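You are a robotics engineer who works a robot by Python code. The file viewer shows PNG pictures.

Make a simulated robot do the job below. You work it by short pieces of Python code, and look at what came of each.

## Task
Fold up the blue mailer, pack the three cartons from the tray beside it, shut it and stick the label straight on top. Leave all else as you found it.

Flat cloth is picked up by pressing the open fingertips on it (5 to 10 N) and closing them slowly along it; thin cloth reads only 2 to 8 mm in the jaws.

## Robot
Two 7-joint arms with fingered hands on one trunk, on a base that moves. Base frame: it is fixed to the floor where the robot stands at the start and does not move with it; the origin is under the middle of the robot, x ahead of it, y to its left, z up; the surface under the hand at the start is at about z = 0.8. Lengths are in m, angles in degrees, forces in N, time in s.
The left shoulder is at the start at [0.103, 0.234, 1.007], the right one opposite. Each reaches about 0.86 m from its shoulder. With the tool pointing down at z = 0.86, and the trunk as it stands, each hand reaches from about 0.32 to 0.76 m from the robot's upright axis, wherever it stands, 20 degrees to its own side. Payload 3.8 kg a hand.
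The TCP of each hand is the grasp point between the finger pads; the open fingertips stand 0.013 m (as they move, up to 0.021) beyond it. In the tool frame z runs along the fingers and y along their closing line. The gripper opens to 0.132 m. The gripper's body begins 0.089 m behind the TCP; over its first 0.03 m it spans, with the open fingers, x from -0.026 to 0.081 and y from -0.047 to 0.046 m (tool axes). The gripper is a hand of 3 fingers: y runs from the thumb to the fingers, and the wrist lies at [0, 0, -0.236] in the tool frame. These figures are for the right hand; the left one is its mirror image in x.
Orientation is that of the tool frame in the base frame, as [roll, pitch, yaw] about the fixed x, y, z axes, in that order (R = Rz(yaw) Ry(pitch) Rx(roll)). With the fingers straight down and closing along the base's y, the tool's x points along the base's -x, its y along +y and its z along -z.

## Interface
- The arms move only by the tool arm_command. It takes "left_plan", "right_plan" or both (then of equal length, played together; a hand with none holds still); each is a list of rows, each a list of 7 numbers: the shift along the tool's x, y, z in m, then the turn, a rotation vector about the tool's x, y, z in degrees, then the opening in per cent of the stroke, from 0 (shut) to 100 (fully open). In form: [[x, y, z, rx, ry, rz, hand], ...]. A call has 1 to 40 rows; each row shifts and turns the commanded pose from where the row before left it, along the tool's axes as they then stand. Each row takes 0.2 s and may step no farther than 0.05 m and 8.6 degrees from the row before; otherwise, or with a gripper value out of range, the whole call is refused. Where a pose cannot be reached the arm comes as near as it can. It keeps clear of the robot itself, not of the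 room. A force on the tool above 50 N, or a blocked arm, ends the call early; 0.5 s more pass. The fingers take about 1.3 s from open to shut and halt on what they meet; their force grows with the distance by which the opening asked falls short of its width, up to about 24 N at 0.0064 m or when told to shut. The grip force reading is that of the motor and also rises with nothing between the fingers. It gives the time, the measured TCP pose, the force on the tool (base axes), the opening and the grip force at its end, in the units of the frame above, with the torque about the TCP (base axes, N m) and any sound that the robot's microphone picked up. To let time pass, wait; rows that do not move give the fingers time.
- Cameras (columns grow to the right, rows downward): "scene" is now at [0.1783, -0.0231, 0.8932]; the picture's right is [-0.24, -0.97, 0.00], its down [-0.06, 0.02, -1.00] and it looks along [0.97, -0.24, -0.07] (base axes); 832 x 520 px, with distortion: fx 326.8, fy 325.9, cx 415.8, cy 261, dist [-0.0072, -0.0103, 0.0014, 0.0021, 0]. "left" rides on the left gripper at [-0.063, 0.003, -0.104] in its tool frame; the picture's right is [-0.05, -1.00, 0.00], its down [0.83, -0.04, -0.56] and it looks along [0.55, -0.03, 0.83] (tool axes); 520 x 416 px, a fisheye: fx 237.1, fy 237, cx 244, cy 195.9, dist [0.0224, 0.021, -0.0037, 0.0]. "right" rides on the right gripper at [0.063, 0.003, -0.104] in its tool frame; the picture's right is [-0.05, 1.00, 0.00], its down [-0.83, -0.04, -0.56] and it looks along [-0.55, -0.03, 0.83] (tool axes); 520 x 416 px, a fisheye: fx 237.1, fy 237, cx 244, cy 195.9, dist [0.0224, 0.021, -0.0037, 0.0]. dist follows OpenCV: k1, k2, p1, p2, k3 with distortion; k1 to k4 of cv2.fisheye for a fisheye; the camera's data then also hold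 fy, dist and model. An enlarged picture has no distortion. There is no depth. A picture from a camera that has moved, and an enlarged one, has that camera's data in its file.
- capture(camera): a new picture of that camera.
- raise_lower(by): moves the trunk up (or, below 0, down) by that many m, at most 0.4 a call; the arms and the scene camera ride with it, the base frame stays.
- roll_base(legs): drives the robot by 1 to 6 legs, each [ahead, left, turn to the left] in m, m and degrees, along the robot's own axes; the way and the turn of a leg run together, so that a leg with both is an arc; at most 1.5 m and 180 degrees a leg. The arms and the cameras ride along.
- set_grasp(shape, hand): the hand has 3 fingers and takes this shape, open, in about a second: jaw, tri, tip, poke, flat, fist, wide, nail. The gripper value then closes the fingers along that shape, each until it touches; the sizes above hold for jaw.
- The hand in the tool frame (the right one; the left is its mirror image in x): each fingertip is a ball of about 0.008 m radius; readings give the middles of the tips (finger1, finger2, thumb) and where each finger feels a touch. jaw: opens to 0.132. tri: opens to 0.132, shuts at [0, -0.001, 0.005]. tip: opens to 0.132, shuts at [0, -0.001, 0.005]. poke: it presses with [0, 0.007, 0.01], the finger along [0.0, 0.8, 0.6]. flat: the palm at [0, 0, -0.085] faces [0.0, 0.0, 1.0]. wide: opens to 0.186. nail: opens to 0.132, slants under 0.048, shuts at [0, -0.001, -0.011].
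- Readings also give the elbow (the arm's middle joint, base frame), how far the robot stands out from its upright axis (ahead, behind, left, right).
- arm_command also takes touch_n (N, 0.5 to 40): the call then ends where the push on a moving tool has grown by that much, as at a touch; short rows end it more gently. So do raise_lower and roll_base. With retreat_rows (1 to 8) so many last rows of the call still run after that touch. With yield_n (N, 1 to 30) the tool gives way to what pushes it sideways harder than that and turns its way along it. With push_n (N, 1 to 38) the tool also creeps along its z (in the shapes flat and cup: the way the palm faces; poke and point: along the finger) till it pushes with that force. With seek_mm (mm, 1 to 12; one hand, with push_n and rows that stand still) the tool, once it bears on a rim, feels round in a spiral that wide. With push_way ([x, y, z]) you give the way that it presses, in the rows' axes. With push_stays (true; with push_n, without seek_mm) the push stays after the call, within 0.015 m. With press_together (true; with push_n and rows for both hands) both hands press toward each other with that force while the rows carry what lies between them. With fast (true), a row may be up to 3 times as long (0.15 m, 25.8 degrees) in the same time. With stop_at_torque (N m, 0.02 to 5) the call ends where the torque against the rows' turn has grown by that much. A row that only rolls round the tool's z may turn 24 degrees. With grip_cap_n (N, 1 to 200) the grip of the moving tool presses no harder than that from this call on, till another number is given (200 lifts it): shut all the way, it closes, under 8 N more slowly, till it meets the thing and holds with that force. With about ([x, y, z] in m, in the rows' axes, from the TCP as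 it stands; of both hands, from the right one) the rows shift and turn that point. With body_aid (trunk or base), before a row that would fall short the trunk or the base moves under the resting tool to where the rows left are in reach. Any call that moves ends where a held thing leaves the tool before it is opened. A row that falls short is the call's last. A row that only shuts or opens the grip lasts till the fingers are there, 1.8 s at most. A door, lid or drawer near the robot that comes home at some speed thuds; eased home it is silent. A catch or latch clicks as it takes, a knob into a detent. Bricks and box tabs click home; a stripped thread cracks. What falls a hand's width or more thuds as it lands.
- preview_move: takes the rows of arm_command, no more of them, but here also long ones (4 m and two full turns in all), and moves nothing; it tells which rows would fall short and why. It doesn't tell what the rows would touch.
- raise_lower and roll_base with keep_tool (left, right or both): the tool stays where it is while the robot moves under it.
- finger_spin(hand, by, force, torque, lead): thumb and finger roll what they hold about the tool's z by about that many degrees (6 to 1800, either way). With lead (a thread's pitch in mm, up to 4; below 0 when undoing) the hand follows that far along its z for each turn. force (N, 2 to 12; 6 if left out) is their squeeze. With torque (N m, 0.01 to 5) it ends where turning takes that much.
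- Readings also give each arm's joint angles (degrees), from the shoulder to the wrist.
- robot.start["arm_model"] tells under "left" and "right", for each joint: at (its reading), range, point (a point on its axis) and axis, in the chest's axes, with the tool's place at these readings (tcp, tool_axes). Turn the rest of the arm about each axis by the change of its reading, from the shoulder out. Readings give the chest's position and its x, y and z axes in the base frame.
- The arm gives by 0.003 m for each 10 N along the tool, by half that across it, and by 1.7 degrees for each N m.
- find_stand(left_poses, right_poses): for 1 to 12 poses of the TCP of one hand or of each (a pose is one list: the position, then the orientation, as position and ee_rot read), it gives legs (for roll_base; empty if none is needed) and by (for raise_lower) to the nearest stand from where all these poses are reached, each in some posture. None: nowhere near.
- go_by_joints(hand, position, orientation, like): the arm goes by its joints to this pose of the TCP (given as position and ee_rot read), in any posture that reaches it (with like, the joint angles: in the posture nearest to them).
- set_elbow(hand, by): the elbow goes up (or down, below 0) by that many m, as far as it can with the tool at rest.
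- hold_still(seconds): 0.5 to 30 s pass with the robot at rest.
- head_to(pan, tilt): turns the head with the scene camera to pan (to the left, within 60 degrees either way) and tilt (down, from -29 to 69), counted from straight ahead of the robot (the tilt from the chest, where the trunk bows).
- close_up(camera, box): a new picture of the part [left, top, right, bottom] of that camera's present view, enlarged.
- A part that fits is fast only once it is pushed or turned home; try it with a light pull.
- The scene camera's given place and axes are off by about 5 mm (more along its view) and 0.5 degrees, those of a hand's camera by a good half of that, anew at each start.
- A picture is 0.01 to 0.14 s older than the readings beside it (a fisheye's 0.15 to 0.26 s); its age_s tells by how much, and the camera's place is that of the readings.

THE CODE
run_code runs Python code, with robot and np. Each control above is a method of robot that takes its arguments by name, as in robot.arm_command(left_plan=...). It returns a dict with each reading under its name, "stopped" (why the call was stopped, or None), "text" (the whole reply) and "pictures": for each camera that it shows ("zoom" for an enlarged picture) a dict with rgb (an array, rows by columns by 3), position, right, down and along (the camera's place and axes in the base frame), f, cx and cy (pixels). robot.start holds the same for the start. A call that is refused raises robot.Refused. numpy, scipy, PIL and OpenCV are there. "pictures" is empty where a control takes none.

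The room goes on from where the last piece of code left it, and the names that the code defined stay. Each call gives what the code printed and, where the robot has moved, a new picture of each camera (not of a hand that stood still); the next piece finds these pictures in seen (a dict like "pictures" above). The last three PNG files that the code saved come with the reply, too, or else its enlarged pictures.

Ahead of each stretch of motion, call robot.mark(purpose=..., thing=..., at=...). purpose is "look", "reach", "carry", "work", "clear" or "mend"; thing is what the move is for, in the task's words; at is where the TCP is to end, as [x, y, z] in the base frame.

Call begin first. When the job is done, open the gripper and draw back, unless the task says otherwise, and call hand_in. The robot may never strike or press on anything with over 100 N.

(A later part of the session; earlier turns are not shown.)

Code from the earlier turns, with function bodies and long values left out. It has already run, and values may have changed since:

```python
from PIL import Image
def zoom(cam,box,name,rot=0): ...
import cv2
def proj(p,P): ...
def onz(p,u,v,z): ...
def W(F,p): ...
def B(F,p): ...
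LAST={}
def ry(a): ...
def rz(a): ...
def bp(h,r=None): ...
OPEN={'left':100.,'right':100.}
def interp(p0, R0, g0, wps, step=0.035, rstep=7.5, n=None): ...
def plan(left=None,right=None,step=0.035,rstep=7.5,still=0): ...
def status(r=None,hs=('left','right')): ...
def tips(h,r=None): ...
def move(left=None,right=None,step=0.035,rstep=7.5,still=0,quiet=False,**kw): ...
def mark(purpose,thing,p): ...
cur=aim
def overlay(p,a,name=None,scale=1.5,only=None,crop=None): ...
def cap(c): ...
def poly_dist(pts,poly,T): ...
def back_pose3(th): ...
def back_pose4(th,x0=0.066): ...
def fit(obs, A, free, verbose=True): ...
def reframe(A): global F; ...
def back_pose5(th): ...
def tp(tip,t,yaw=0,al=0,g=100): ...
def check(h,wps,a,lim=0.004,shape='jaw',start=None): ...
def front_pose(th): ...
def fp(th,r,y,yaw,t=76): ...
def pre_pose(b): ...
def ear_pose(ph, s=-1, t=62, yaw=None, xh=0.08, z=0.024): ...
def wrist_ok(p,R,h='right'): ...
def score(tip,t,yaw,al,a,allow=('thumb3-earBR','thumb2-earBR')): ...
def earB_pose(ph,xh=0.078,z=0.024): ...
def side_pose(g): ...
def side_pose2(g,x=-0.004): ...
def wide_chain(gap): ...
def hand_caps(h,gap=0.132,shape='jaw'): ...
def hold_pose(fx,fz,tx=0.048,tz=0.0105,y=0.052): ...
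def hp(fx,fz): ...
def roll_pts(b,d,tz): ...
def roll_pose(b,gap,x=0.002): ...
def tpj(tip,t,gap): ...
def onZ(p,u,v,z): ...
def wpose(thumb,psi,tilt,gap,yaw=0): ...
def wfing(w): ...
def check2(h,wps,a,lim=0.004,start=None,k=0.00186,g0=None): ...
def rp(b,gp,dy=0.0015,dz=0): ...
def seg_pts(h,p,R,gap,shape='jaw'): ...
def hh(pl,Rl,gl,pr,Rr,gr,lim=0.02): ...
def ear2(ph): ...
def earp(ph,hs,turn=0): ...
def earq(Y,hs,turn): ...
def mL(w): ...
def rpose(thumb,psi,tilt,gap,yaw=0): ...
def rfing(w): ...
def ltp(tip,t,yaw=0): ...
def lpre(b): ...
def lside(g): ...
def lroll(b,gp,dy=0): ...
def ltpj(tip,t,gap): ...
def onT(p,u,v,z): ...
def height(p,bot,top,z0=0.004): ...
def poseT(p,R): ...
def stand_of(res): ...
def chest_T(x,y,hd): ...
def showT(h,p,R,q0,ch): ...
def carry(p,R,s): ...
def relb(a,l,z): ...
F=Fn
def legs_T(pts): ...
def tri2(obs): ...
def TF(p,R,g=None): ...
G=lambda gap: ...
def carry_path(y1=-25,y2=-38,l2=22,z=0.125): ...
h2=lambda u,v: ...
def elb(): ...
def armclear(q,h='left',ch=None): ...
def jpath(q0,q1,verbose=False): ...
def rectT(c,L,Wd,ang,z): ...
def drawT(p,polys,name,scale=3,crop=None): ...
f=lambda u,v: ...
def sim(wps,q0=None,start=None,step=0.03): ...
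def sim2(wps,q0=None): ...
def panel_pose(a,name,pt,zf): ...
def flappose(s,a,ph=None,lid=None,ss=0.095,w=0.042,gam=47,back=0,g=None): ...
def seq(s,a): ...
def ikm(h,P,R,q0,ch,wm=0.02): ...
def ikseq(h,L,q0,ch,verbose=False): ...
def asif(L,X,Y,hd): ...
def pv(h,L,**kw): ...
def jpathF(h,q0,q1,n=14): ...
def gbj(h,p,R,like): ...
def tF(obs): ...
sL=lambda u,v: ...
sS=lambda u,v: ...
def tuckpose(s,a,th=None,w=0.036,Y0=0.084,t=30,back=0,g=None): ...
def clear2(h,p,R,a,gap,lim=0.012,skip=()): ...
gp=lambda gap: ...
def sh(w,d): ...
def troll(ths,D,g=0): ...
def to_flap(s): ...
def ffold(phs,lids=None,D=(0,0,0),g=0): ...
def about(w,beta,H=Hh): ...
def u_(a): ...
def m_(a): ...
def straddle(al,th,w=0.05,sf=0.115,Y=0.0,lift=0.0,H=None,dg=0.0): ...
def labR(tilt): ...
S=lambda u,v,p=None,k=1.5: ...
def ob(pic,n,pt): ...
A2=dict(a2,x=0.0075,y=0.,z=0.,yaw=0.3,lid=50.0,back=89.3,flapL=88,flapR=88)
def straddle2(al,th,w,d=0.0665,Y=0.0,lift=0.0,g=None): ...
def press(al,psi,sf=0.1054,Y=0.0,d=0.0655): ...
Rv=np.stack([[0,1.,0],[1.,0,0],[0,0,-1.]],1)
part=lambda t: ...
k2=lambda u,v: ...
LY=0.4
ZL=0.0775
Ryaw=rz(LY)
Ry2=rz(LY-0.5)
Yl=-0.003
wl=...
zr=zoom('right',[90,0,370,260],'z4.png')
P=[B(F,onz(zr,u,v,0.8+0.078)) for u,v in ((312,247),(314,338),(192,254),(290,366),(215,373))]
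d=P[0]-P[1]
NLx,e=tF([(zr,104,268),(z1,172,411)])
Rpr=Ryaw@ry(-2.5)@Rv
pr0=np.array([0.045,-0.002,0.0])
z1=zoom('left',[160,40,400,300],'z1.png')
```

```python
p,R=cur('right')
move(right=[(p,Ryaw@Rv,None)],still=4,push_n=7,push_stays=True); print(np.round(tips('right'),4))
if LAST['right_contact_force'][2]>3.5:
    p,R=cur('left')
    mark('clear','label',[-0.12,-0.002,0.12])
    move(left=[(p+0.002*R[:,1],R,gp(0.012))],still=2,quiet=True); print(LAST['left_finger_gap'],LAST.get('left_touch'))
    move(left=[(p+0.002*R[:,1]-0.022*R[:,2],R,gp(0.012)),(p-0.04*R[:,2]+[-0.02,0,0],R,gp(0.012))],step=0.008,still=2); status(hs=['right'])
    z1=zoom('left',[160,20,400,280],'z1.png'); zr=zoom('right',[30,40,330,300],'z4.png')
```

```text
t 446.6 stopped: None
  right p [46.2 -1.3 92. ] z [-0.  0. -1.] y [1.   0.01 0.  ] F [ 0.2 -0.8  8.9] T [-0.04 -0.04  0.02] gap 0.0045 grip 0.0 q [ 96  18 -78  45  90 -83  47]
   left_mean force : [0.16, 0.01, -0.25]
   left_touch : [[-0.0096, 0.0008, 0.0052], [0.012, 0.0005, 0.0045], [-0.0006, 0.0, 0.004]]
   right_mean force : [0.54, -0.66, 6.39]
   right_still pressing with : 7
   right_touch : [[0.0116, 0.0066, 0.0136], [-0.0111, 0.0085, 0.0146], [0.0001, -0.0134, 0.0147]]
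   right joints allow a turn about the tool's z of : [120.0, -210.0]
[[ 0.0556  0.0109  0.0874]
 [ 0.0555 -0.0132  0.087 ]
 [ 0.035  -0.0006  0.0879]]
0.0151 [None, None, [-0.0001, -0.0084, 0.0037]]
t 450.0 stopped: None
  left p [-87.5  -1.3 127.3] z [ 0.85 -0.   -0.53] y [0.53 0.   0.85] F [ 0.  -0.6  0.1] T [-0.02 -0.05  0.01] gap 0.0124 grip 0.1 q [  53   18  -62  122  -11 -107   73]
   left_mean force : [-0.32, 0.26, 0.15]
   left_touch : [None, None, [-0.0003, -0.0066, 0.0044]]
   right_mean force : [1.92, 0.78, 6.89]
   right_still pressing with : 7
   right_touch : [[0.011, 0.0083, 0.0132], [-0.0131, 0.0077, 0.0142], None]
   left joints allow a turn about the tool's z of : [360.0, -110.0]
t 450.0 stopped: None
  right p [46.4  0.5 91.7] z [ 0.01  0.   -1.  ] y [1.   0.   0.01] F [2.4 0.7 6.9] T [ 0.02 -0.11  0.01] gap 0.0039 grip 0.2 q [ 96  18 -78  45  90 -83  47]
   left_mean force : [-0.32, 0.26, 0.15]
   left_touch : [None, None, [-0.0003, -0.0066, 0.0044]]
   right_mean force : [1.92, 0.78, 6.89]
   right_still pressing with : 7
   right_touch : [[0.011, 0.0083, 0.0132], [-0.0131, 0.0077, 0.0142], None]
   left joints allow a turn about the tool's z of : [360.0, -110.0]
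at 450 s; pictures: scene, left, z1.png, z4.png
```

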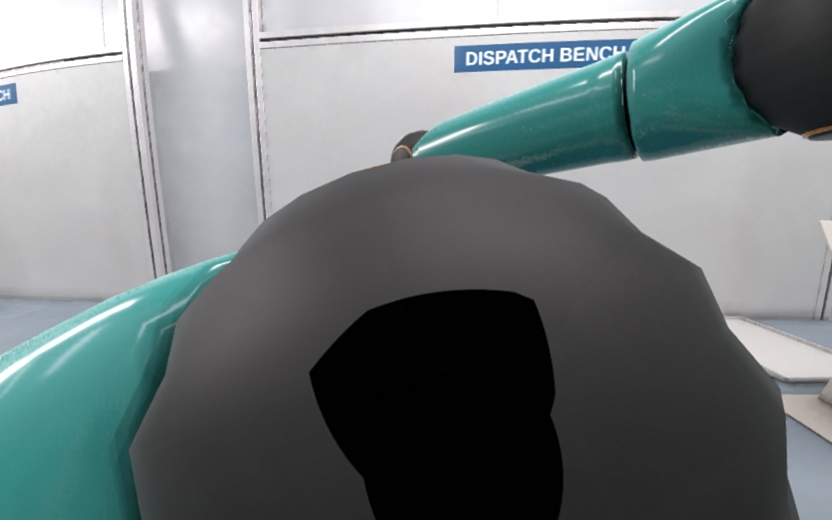

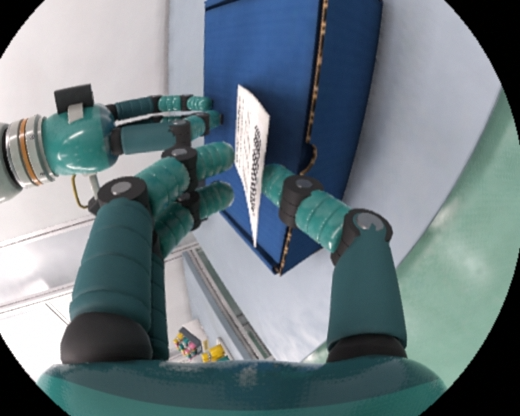

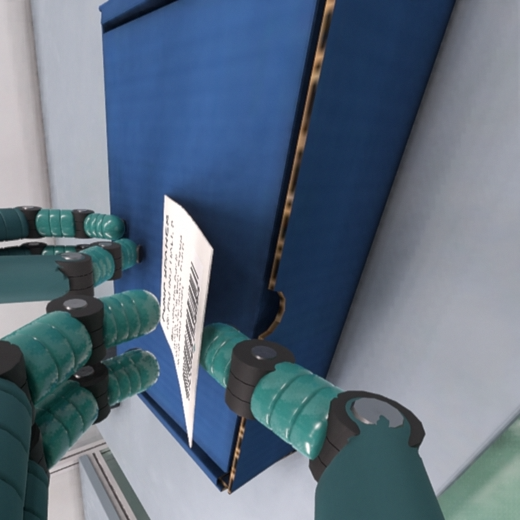

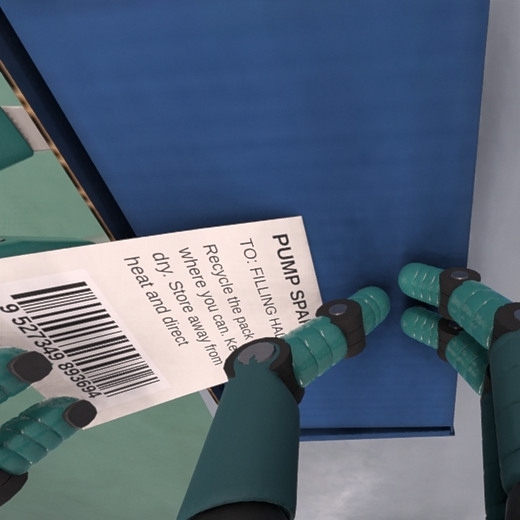

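```python
print('lid hinge',np.round([B(F,onz(zr,u,v,0.8785)) for u,v in ((489,2),(470,250),(455,430))],4))
print('label far edge',np.round([B(F,onz(zr,u,v,0.878)) for u,v in ((302,216),(322,303))],4))
pT,RT=bp('left')
FRx=B(F,onz(z1,165,195,0.878)); print('FR by left cam if on the lid',np.round(FRx,4),np.round(RT.T@(FRx-pT),4))
pL=cap('left'); pR=cap('right')
Image.fromarray(np.hstack([overlay(p,dict(A2,x=0.006,y=-0.002,yaw=0.4,lid=91),None,1.5,only=['lid','front','stripL','stripR']) for p in (pL,pR)])).save('o1.png')
print(LAST['text'])
```

```text
lid hinge [[ 0.0765  0.0935  0.0785]
 [ 0.078   0.0186  0.0785]
 [ 0.0799 -0.113   0.0785]]
label far edge [[ 0.007   0.0365  0.078 ]
 [ 0.0068 -0.0053  0.078 ]]
FR by left cam if on the lid [ 0.0055 -0.041   0.078 ] [-0.0397  0.0076  0.105 ]
time: 450.0
left_position: [0.4175, -0.1799, 0.9273]
left_ee_rot: [122.1, 0.1, 107.8]
left_contact_force: [0.2, -0.6, 0.1]
left_mean force: [-0.32, 0.26, 0.15]
left_torque: [0.0, -0.05, 0.01]
left_finger_gap: 0.0124
left_grasp_force: 0.1
left_shape: jaw
left_fingertips: [[-0.0119, 0.0139, 0.005], [0.0121, 0.0135, 0.0048], [0.0006, -0.0157, 0.0037]]
left_touch: [-, -, [-0.0003, -0.0066, 0.0044]]
left_joint angles: [52.8, 18.4, -62.4, 122.2, -10.6, -107.0, 72.9]
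left_elbow: [0.151, 0.0283, 0.9518]
right_position: [0.5444, -0.1373, 0.8917]
right_ee_rot: [179.7, -0.2, 108.0]
right_contact_force: [2.1, 1.4, 6.9]
right_mean force: [1.92, 0.78, 6.89]
right_still pressing with: 7
right_torque: [0.05, -0.1, 0.01]
right_finger_gap: 0.0039
right_grasp_force: 0.2
right_shape: jaw
right_fingertips: [[0.0122, 0.0103, 0.0043], [-0.0125, 0.0099, 0.0052], [0.0007, -0.0112, 0.0041]]
right_touch: [[0.011, 0.0083, 0.0132], [-0.0131, 0.0077, 0.0142], -]
right_joint angles: [95.5, 17.8, -77.8, 45.0, 90.2, -83.1, 46.6]
right_elbow: [0.392, -0.3944, 1.1641]
left joints allow a turn about the tool's z of: [360.0, -110.0]
trunk travel left (down, up): [-0.471, 0.011]
robot x, y, heading: [-0.0099, -0.3166, 18.4]
stands out: [0.634, 0.28, 0.346, 0.305]
chest position: [-0.0186, -0.3167, 1.1766]
chest axes: [[0.9345, 0.3117, -0.1717], [-0.3164, 0.9486, -0.0001], [0.1629, 0.0544, 0.9852]]
head pan, tilt: [0.0, 10.1]
at 450 s; pictures: o1.png
```

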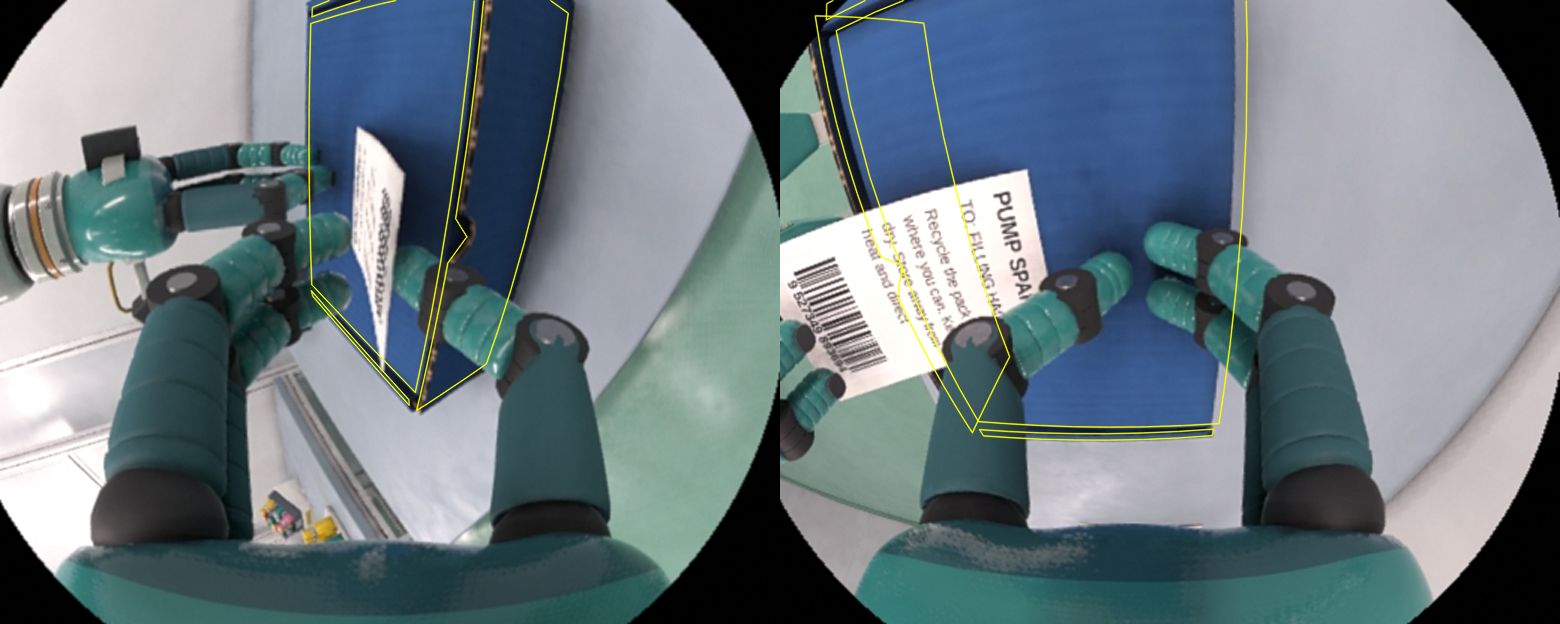

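```python
z1=zoom('left',[222,75,292,175],'z1.png'); zr=zoom('right',[0,100,200,280],'z4.png')
pT,RT=bp('left')
# label outline in the thumb's plane, marked every 0.019 m
for p_,nm in ((z1,'z1.png'),(zr,'z4.png')):
    im=cv2.resize(p_['rgb'],None,fx=2,fy=2,interpolation=cv2.INTER_CUBIC)
    for k in range(7):
        for x in (-0.0378,0.0378):
            uv=proj(p_,W(F,pT+RT@np.array([x,-0.0066,-0.0114+0.019*k]))); cv2.circle(im,(int(uv[0]*2),int(uv[1]*2)),3,(255,0,0),-1)
    Image.fromarray(im).save(nm)
```

```text
at 450 s; pictures: z1.png, z4.png
```

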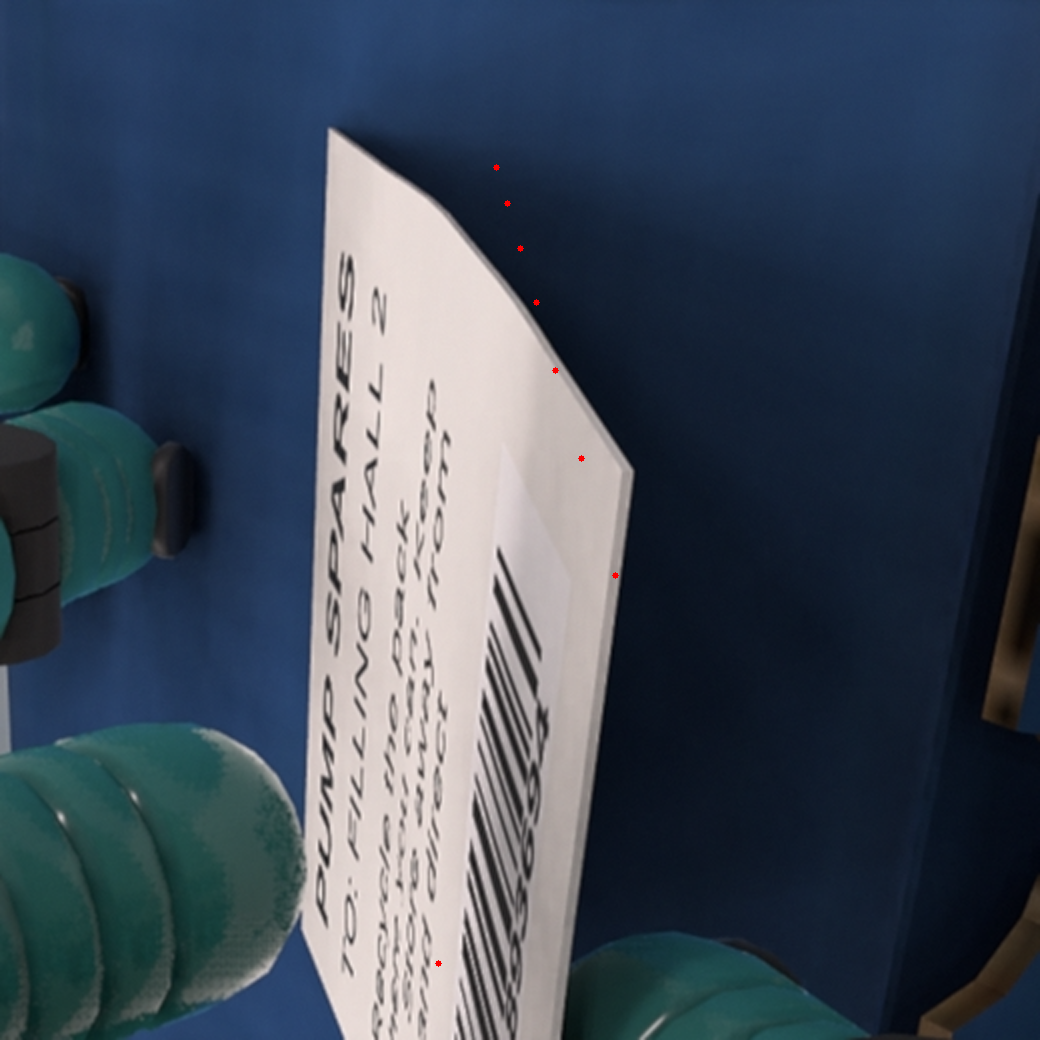

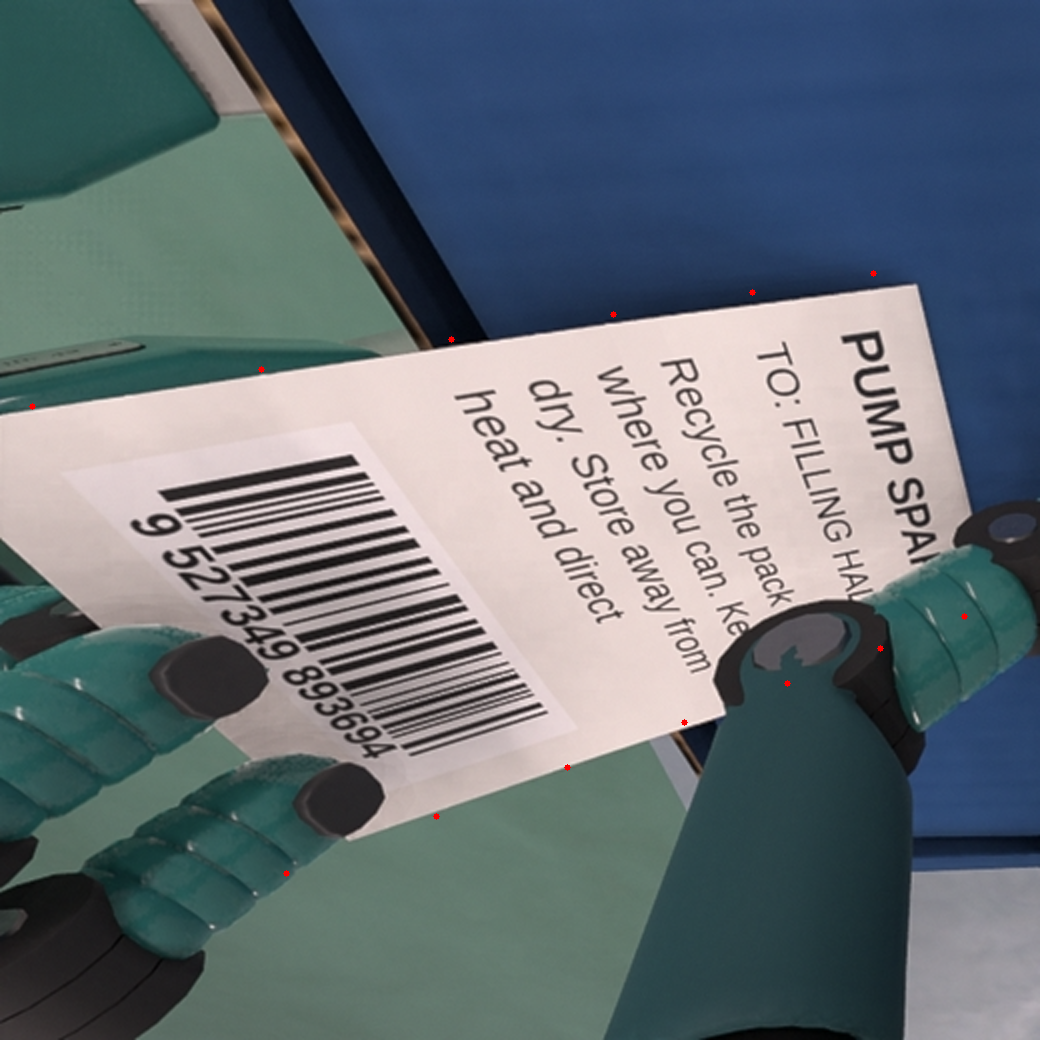

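```python
Rq=rz(-90)@Rv; print(np.round(Rq,2))
pL0,RL0=cur('left'); pR0,RR0=cur('right')
hovR=(np.array([0.052,-0.002,0.165]),Ryaw@Rq,gp(0.014))
hovL=(np.array([-0.028,-0.002,0.142]),Ry2@labR(18),None)
wl=[(pL0+[0.004,0,0.012],Ry2@labR(22),None),(np.array([-0.06,-0.002,0.146]),Ry2@labR(16),None),hovL]
wr=[(pR0+[0,0,0.025],RR0,None),(np.array([0.055,-0.002,0.15]),Ryaw@rz(-45)@Rv,gp(0.014)),hovR]
P_=plan(wl,wr,rstep=8.3); n=len(P_['left_plan'])
for l,r_ in zip(interp(pL0,RL0,OPEN['left'],wl,0.035,8.3,n),interp(pR0,RR0,OPEN['right'],wr,0.035,8.3,n)):
    d=hh(l[0],l[1],0.012,r_[0],r_[1],0.014,0.025)
    if d: print(np.round(l[0],3),np.round(r_[0],3),d)
def layL(tau,X1=-0.0145,gap=0.012,Y=-0.002,z1=0.0245):
    R=Ry2@labR(tau); return (np.array([X1,Y,0.0775])-z1*R[:,2]+(gap/2+0.0006)*R[:,1],R,gp(gap))
for X in (0.022,0.026,0.03,0.047):
    print(X,hh(*layL(50)[:2],0.012,np.array([X,-0.002,0.092]),Ryaw@ry(6)@Rq,0.014,0.025))
print(np.round((Ryaw@ry(6)@Rq)[:,2],2),clear2('left',*layL(50)[:2],A2,0.012,0.012))
t_=robot.preview_move(**plan(wl+[layL(50)],wr+[(np.array([0.026,-0.002,0.092]),Ryaw@ry(6)@Rq,None)],rstep=8.3))['text']; print(n,t_[:300])
```

```text
[[ 1.  0.  0.]
 [ 0. -1.  0.]
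 [ 0.  0. -1.]]
0.022 {'fing3|fing3': 8, 'fing3|fing2': 9, 'fing1|box': 13, 'fing2|box': 19, 'fing3|thumb3': 19, 'fing2|fing2': 20}
0.026 {'fing3|fing3': 12, 'fing3|fing2': 13, 'fing1|box': 16, 'fing2|box': 19, 'fing2|fing2': 23, 'fing3|thumb3': 23}
0.03 {'fing3|fing3': 16, 'fing3|fing2': 16, 'fing1|box': 18, 'fing2|box': 21}
0.047 {}
[-0.1  -0.   -0.99] {'thumb2-lid': 12, 'thumb3-lid': 2}
13 every row is in reach
left fingertips at the last pose, as now bent (base frame): [[0.493, -0.169, 0.906], [0.486, -0.146, 0.906], [0.467, -0.164, 0.887]]
right fingertips at the last pose, as now bent (base frame): [[0.54, -0.151, 0.886], [0.517, -0.159, 0.889], [0.522, -0.135, 0.888]]
at 450 s; pictures: scene
```

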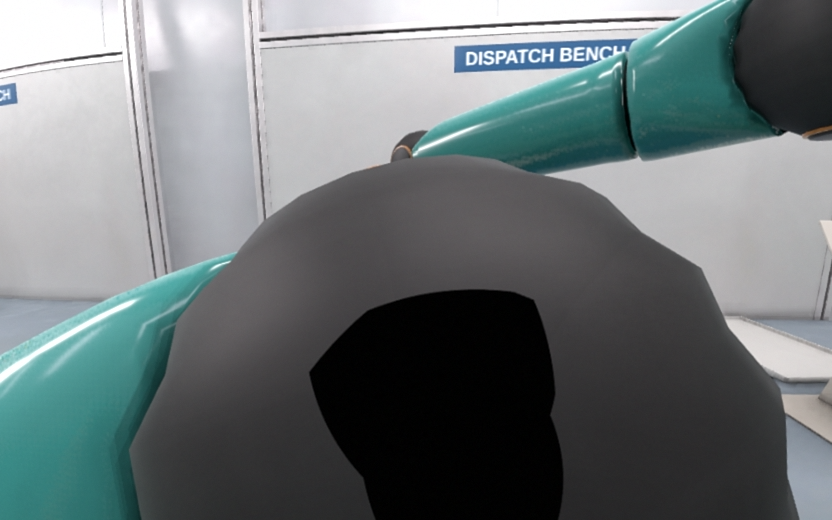

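```python
hovL=(np.array([-0.028,-0.002,0.152]),Ry2@labR(15),None)
wl=[(np.array([-0.082,-0.002,0.166]),Ry2@labR(28),None),(np.array([-0.058,-0.002,0.162]),Ry2@labR(20),None),hovL]
hovR=(np.array([0.056,-0.002,0.165]),Ryaw@Rq,gp(0.014))
wr=[(pR0+[0.003,0,0.03],RR0,None),(np.array([0.058,-0.002,0.15]),Ryaw@rz(-45)@Rv,gp(0.014)),hovR]
print(hh(*hovL[:2],0.012,*hovR[:2],0.014,0.03))
t_=robot.preview_move(**plan(wl,wr,rstep=8.3))['text']; print(t_[:200])
if 'every row is in reach' in t_:
    mark('mend','label',layL(50)[0])
    move(wl,wr,rstep=8.3,still=3)
    zr=zoom('right',[110,20,370,280],'z4.png'); z1=zoom('left',[160,40,400,300],'z1.png')
```

```text
{}
every row is in reach
left fingertips at the last pose, as now bent (base frame): [[0.485, -0.171, 0.964], [0.478, -0.148, 0.964], [0.474, -0.162, 0.935]]
right fingertips at the last pose, as now ben
t 453.9 stopped: None
  left p [-28.4  -1.8 150.8] z [ 0.97 -0.   -0.26] y [ 0.26 -0.    0.97] F [ 0.1 -0.7 -0.4] T [-0.01 -0.03 -0.01] gap 0.0124 grip 0.0 q [ 56  22 -67 114 -24 -95  78]
  right p [ 55.9  -1.  165.1] z [ 0.01  0.   -1.  ] y [ 0.01 -1.   -0.  ] F [-0.2 -0.2  0.5] T [0.01 0.01 0.01] gap 0.0135 grip 0.1 q [102  19 -74  42  92 -90 135]
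   left_mean force : [0.0, -0.07, 0.01]
   left_touch : [None, None, [-0.0002, -0.0077, 0.0042]]
   right_mean force : [-0.15, 0.0, -0.14]
   left joints allow a turn about the tool's z of : [350.0, -130.0]
   right joints allow a turn about the tool's z of : [30.0, -300.0]
at 454 s; pictures: scene, right, left, z4.png, z1.png
```

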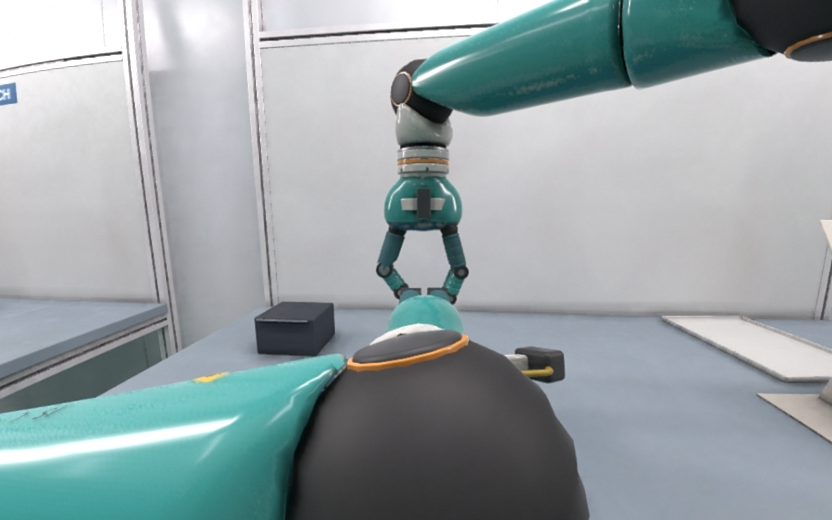

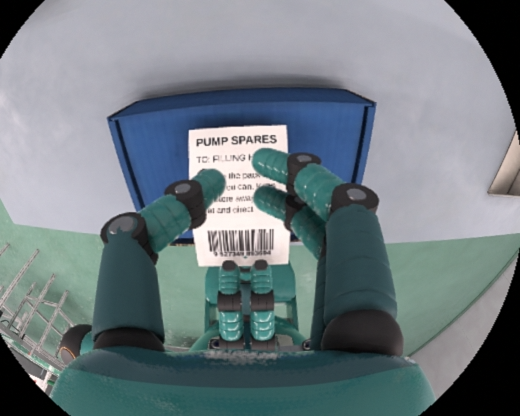

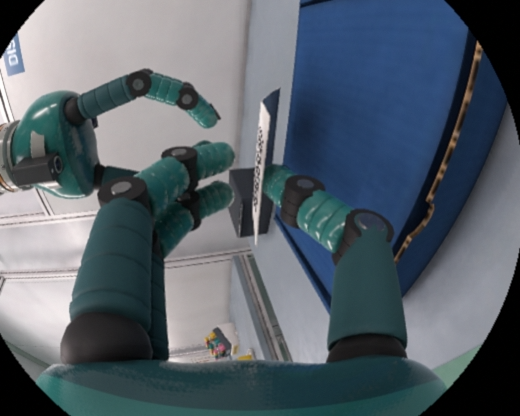

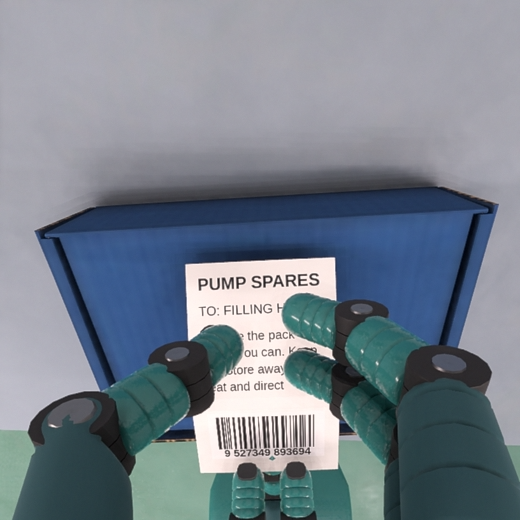

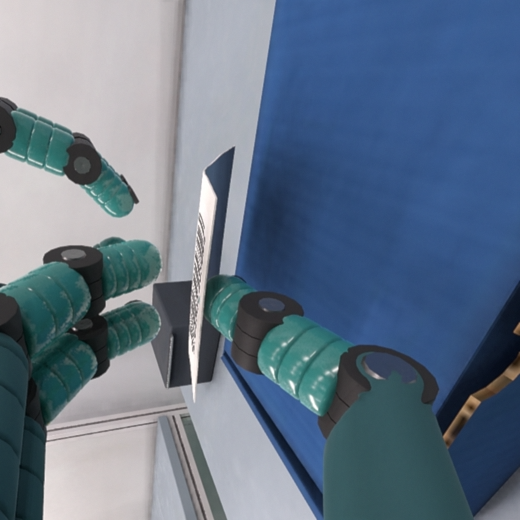

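```python
pT,RT=bp('left'); C={}
for n,obs in dict(FR=[(zr,335,257),(z1,235,147)],NR=[(zr,338,469),(z1,204,170)],NL=[(zr,200,472),(z1,194,402)]).items():
    X,e=tF(obs); C[n]=X; print(n,X,e,'tool',np.round(RT.T@(X-pT),4))
C['FL']=B(F,onz(zr,186,264,0.8+C['FR'][2])); print('FL',np.round(C['FL'],4))
d=C['FL']+C['FR']-C['NL']-C['NR']; print('label heading',np.degrees(np.arctan2(d[1],d[0])),'far edge',np.degrees(np.arctan2(-(C['FL']-C['FR'])[0],(C['FL']-C['FR'])[1])),'near edge',np.degrees(np.arctan2(-(C['NL']-C['NR'])[0],(C['NL']-C['NR'])[1])),'mid y',(C['FL']+C['FR'])[1]/2,(C['NL']+C['NR'])[1]/2)
Lq=np.array([B(F,onz(zr,u,v,0.8+z)) for u,v,z in ((57,237,0.0785),(477,209,0.0785),(117,385,0.076),(447,345,0.0765))]); print(np.round(Lq,4))
d=Lq[0]-Lq[1]; print('hinge yaw',np.degrees(np.arctan2(-d[0],d[1])),'mid',Lq[:2].mean(0))
```

```text
FR [ 0.0635 -0.0371  0.0958] 0.0021 tool [-0.0352 -0.0291  0.1031]
NR [-0.0327 -0.0407  0.1467] 0.0063 tool [-0.0389 -0.005  -0.0031]
NL [-0.0346  0.0387  0.1443] 0.0013 tool [ 0.0405 -0.008  -0.0044]
FL [0.0629 0.0398 0.0958]
label heading 1.387341309704907 far edge 0.4444747463943636 near edge 1.3707960878697225 mid y 0.0013455951105822914 -0.0010000000000000009
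[[ 0.075   0.1102  0.0785]
 [ 0.0792 -0.1088  0.0785]
 [-0.0252  0.1078  0.076 ]
 [-0.0023 -0.1135  0.0765]]
hinge yaw 1.092262622948213 mid [0.07711237 0.00071319 0.0785    ]
at 454 s; pictures: none, as the robot has not moved
```

```python
def layL(tau,h,Xf=0.060,gap=0.012,Y=-0.0015,z1=0.034,back=0.0):
    R=Ry2@labR(tau); X1=Xf-np.sqrt(0.076**2-h*h)-back
    return (np.array([X1,Y,0.0775+h])-z1*R[:,2]+(gap/2+0.0006)*R[:,1],R,None)
wl=[layL(*v) for v in ((16,0.044),(24,0.028),(33,0.015),(42,0.006),(50,0.0003))]
for w in wl: print(np.round(w[0],4))
mark('carry','label',wl[-1][0])
move(left=wl,step=0.007,rstep=4.5,still=3)
zr=zoom('right',[110,20,370,280],'z4.png'); z1=zoom('left',[160,40,400,300],'z1.png')
```

```text
[-0.0328 -0.0014  0.1372]
[-0.039  -0.0015  0.1254]
[-0.0394 -0.0015  0.1166]
[-0.0366 -0.0015  0.1112]
[-0.0328 -0.0015  0.1081]
t 456.8 stopped: None
  left p [-34.5  -0.3 106.3] z [ 0.64  0.   -0.76] y [ 0.76 -0.    0.64] F [ 0.3 -0.1 -0.1] T [0.   0.01 0.01] gap 0.0123 grip 0.1 q [  58   17  -49  108   13 -103   66]
   left_mean force : [0.06, -0.1, 0.0]
   left_touch : [None, None, [-0.0001, -0.0086, 0.0033]]
   right_mean force : [0.08, 0.21, 0.09]
   left joints allow a turn about the tool's z of : [330.0, -120.0]
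at 457 s; pictures: scene, left, z4.png, z1.png
```

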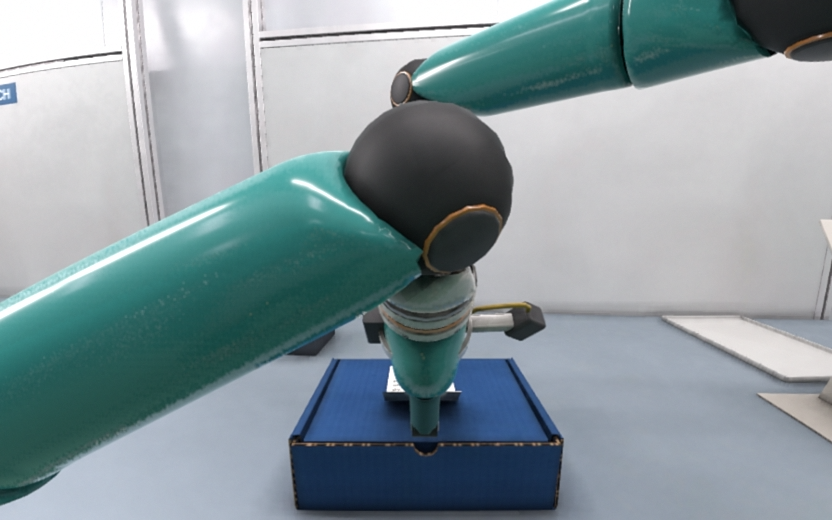

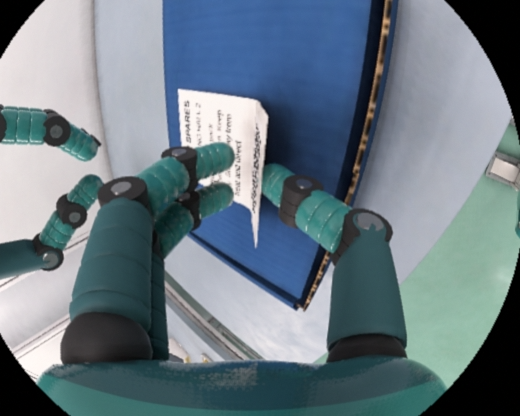

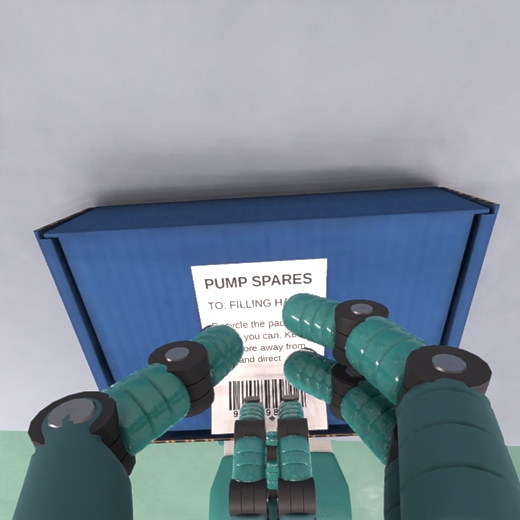

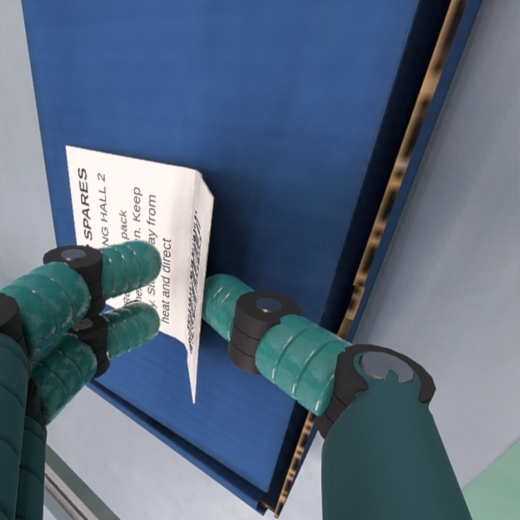

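```python
P=np.array([B(F,onz(zr,u,v,0.8782)) for u,v in ((192,266),(326,258))]); d=P[0]-P[1]; ang=np.degrees(np.arctan2(-d[0],d[1])); print(np.round(P,4),ang)
print('left cam FR, H1R',np.round([B(F,onz(z1,u,v,0.878)) for u,v in ((66,145),(197,170),(186,345))],4))
if abs(P[:,1].mean()-0.0005)<0.005 and abs(P[:,0].mean()-0.060)<0.006 and abs(ang-1.0)<2.0:
    Rpq=Ryaw@Rq
    print(hh(*bp('left'),0.012,np.array([0.017,-0.001,0.092]),Rpq,0.014,0.02))
    mark('work','label (press it on)',[0.017,-0.001,0.091])
    move(right=[(np.array([0.03,-0.001,0.115]),Rpq,None),(np.array([0.017,-0.001,0.096]),Rpq,None)],step=0.02,quiet=True)
    move(right=[(np.array([0.017,-0.001,0.088]),Rpq,None)],step=0.003,touch_n=5,quiet=True)
    move(right=[(None,None,None)],still=6,push_n=15); print(np.round(tips('right'),4)); status(hs=['left'])
    z1=zoom('left',[160,40,400,300],'z1.png')
```

```text
[[ 0.0563  0.0412  0.0782]
 [ 0.0575 -0.0331  0.0782]] 0.9353588028670246
left cam FR, H1R [[ 0.0614 -0.0387  0.078 ]
 [-0.0162 -0.04    0.078 ]
 [-0.0176  0.0379  0.078 ]]
{'fing1|box': 3, 'fing2|box': 9, 'fing3|fing2': 12, 'fing3|fing3': 13, 'fing1|fing1': 19, 'fing2|fing1': 19}
t 461.2 stopped: None
  right p [18.7 -1.1 90. ] z [ 0.01  0.   -1.  ] y [ 0.01 -1.   -0.  ] F [-2.6 -2.2 16. ] T [-0.06 -0.14 -0.05] gap 0.0143 grip 0.0 q [ 94  23 -78  59  89 -83 145]
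   left_mean force : [0.1, 0.32, -0.23]
   left_touch : [None, None, [-0.0004, -0.0066, 0.0049]]
   right_mean force : [-1.22, -2.42, 14.02]
   right_touch : [[0.016, 0.0146, 0.0141], None, [0.0041, -0.0164, 0.0136]]
   right joints allow a turn about the tool's z of : [20.0, -310.0]
[[ 0.0306 -0.0166  0.0846]
 [ 0.0068 -0.0155  0.0844]
 [ 0.0186  0.0143  0.0863]]
t 461.2 stopped: None
  left p [-34.6  -1.2 106.5] z [ 0.64  0.   -0.76] y [ 0.76 -0.    0.64] F [-0.   0.9  0.4] T [ 0.01 -0.03 -0.02] gap 0.0108 grip 0.1 q [  58   17  -50  108   13 -103   66]
   left_mean force : [0.1, 0.32, -0.23]
   left_touch : [None, None, [-0.0004, -0.0066, 0.0049]]
   right_mean force : [-1.22, -2.42, 14.02]
   right_touch : [[0.016, 0.0146, 0.0141], None, [0.0041, -0.0164, 0.0136]]
   right joints allow a turn about the tool's z of : [20.0, -310.0]
at 461 s; pictures: scene, right, z1.png
```

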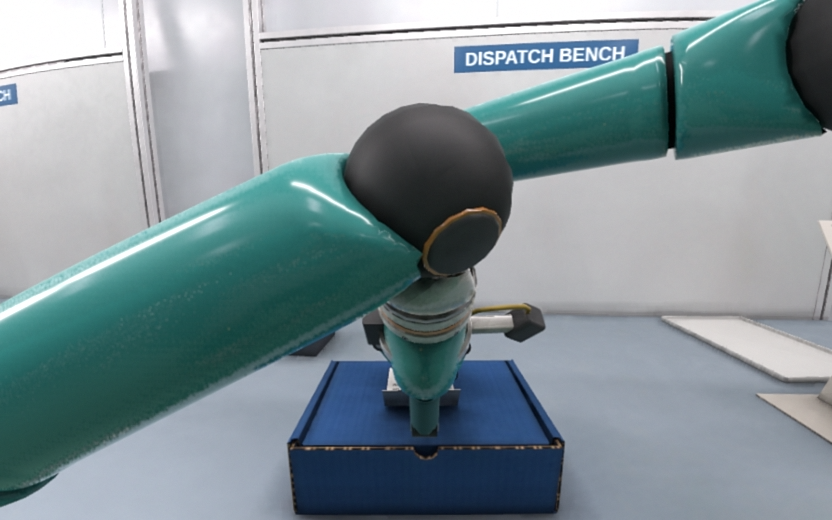

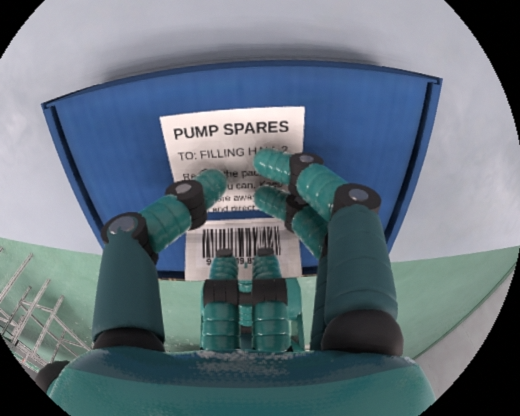

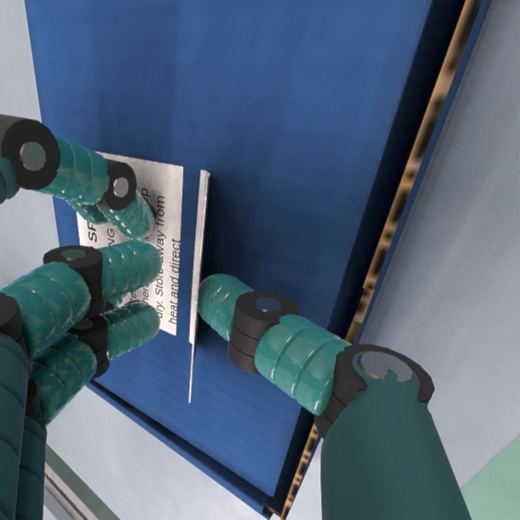

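```python
zr=zoom('right',[130,80,350,300],'z4.png'); z1=zoom('left',[200,85,300,260],'z1.png'); zs=zoom('scene',[350,350,500,450],'z3.png')
pR=cap('right')
Lq=np.array([B(F,onz(pR,u,v,0.8785)) for u,v in ((54,103),(432,79),(160,116),(304,106))]); print(np.round(Lq,4))
```

```text
[[ 0.0725  0.1104  0.0785]
 [ 0.0758 -0.1089  0.0785]
 [ 0.0535  0.0425  0.0785]
 [ 0.0545 -0.0317  0.0785]]
at 461 s; pictures: z4.png, z1.png, z3.png
```

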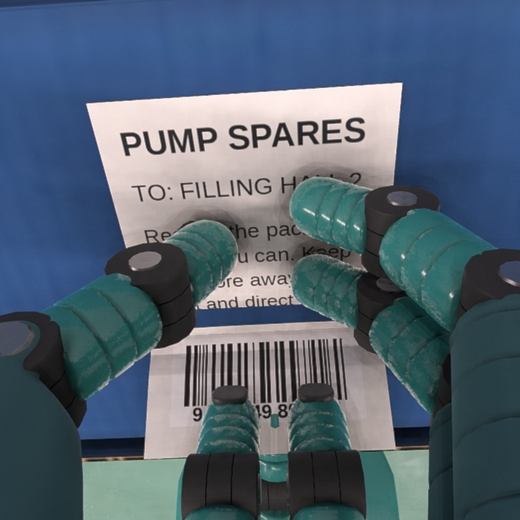

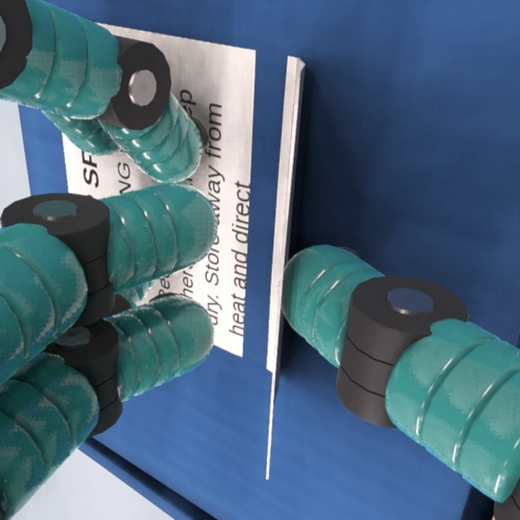

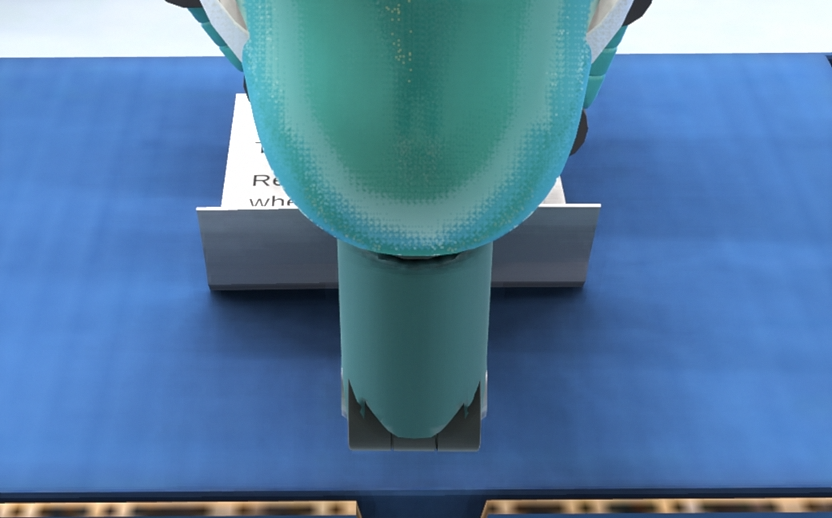

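```python
p,R=cur('left')
mark('clear','label',p+[-0.03,0,-0.003])
move(left=[(p+[-0.006,0,-0.003],R,None),(p+[-0.028,0,-0.003],R,None)],step=0.003,touch_n=5); status(hs=['right'])
zr=zoom('right',[130,80,350,300],'z4.png'); z1=zoom('left',[160,40,400,300],'z1.png')
```

```text
t 462.8 stopped: stopped in row 5 (left hand): the force on the tool changed by as much as was asked; the commanded pose now lies on the row's line, as far along as the tool got
  left p [-39.4  -1.  103.9] z [ 0.65  0.   -0.76] y [ 0.76 -0.    0.65] F [ 0.9 -0.1 -0.5] T [-0.03 -0.   -0.02] gap 0.0136 grip 0.1 q [  58   17  -50  109   12 -104   67]
   left_touch : [None, None, [0.0001, -0.0073, 0.003]]
   right_touch : [[0.0156, 0.0136, 0.015], None, None]
   left joints allow a turn about the tool's z of : [330.0, -120.0]
   stopped in row 5 (left hand) : the force on the tool changed by as much as was asked; the commanded pose now lies on the row's line, as far along as the tool got
t 462.8 stopped: stopped in row 5 (left hand): the force on the tool changed by as much as was asked; the commanded pose now lies on the row's line, as far along as the tool got
  right p [18.8 -0.4 93. ] z [ 0.01 -0.   -1.  ] y [ 0.01 -1.    0.  ] F [-0.5 -0.5  0.4] T [ 0.02 -0.03  0.03] gap 0.0131 grip 0.1 q [ 94  23 -78  59  89 -83 145]
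   left_touch : [None, None, [0.0001, -0.0073, 0.003]]
   right_touch : [[0.0156, 0.0136, 0.015], None, None]
   left joints allow a turn about the tool's z of : [330.0, -120.0]
   stopped in row 5 (left hand) : the force on the tool changed by as much as was asked; the commanded pose now lies on the row's line, as far along as the tool got
at 463 s; pictures: scene, left, z4.png, z1.png
```

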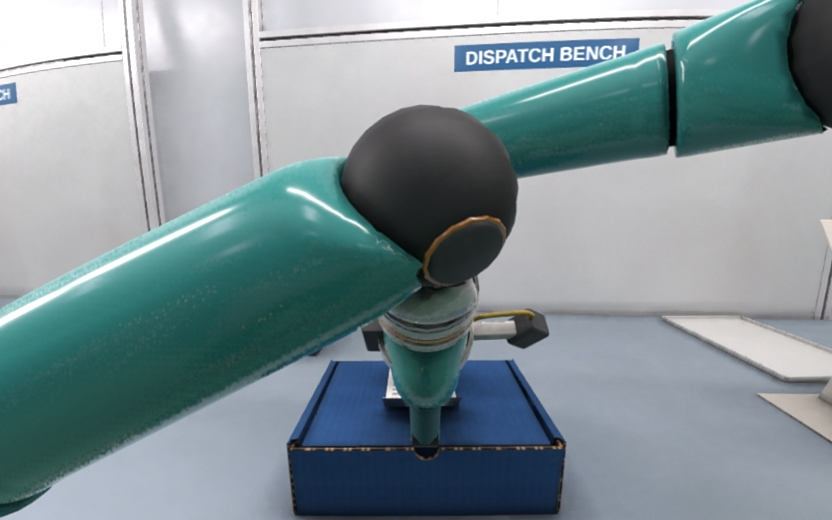

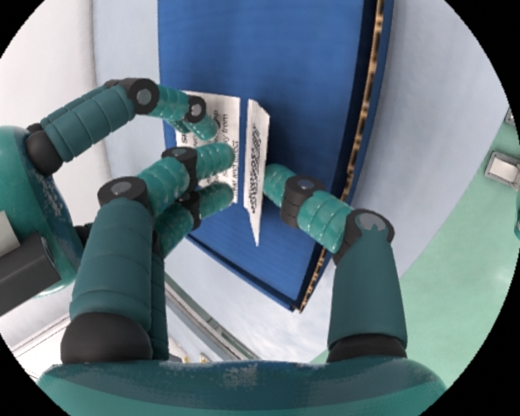

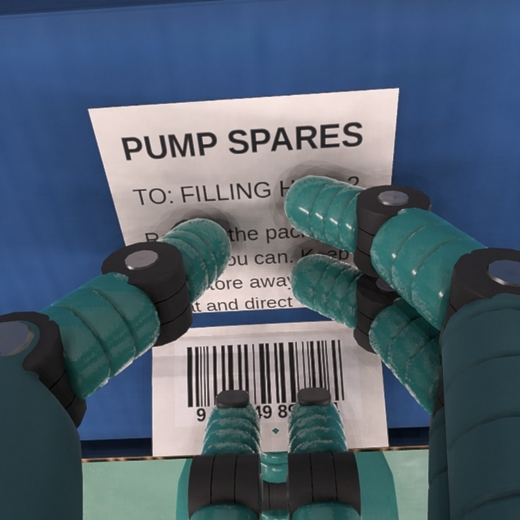

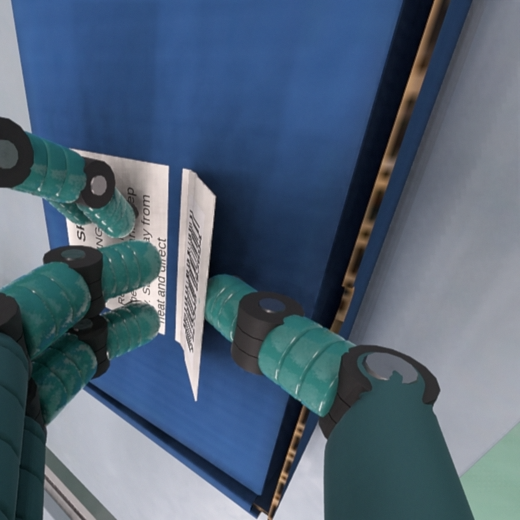

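```python
pr_,Rr_=cur('right')
mark('work','label (press it on)',[0.040,-0.001,0.091])
move(right=[(pr_+[0.003,0,0.005],Rpq,None),(np.array([0.040,-0.001,0.098]),Rpq,None),(np.array([0.040,-0.001,0.094]),Rpq,None)],step=0.012,quiet=True)
move(right=[(None,None,None)],still=7,push_n=16,push_stays=True); print(np.round(tips('right'),4))
p,R=cur('left'); g_now=OPEN['left']*0.00132; pn=p+R[:,1]*(0.040-g_now)/2
print(hh(pn,R,0.04,*bp('right'),0.014,0.02))
zr=zoom('right',[130,80,350,300],'z4.png')
```

```text
t 466.1 stopped: None
  right p [40.1 -1.3 88.7] z [ 0.01  0.   -1.  ] y [ 0.01 -1.   -0.  ] F [-1.3 -2.2 16.8] T [-0.   -0.07 -0.04] gap 0.0126 grip 1.1 q [ 95  19 -77  48  89 -83 138]
   left_mean force : [0.13, 0.06, 0.14]
   right_mean force : [-0.75, -1.75, 13.16]
   right_still pressing with : 16
   right_touch : [[0.0101, 0.0068, 0.0113], [-0.0066, 0.0054, 0.0109], [0.0055, -0.0081, 0.011]]
   right joints allow a turn about the tool's z of : [30.0, -310.0]
[[ 0.0518 -0.01    0.0873]
 [ 0.0278 -0.0106  0.0855]
 [ 0.0403  0.0066  0.088 ]]
{'fing1|box': -4, 'fing2|box': -4, 'fing1|body': 14, 'fing2|body': 15, 'fing3|box': 17}
at 466 s; pictures: scene, right, z4.png
```

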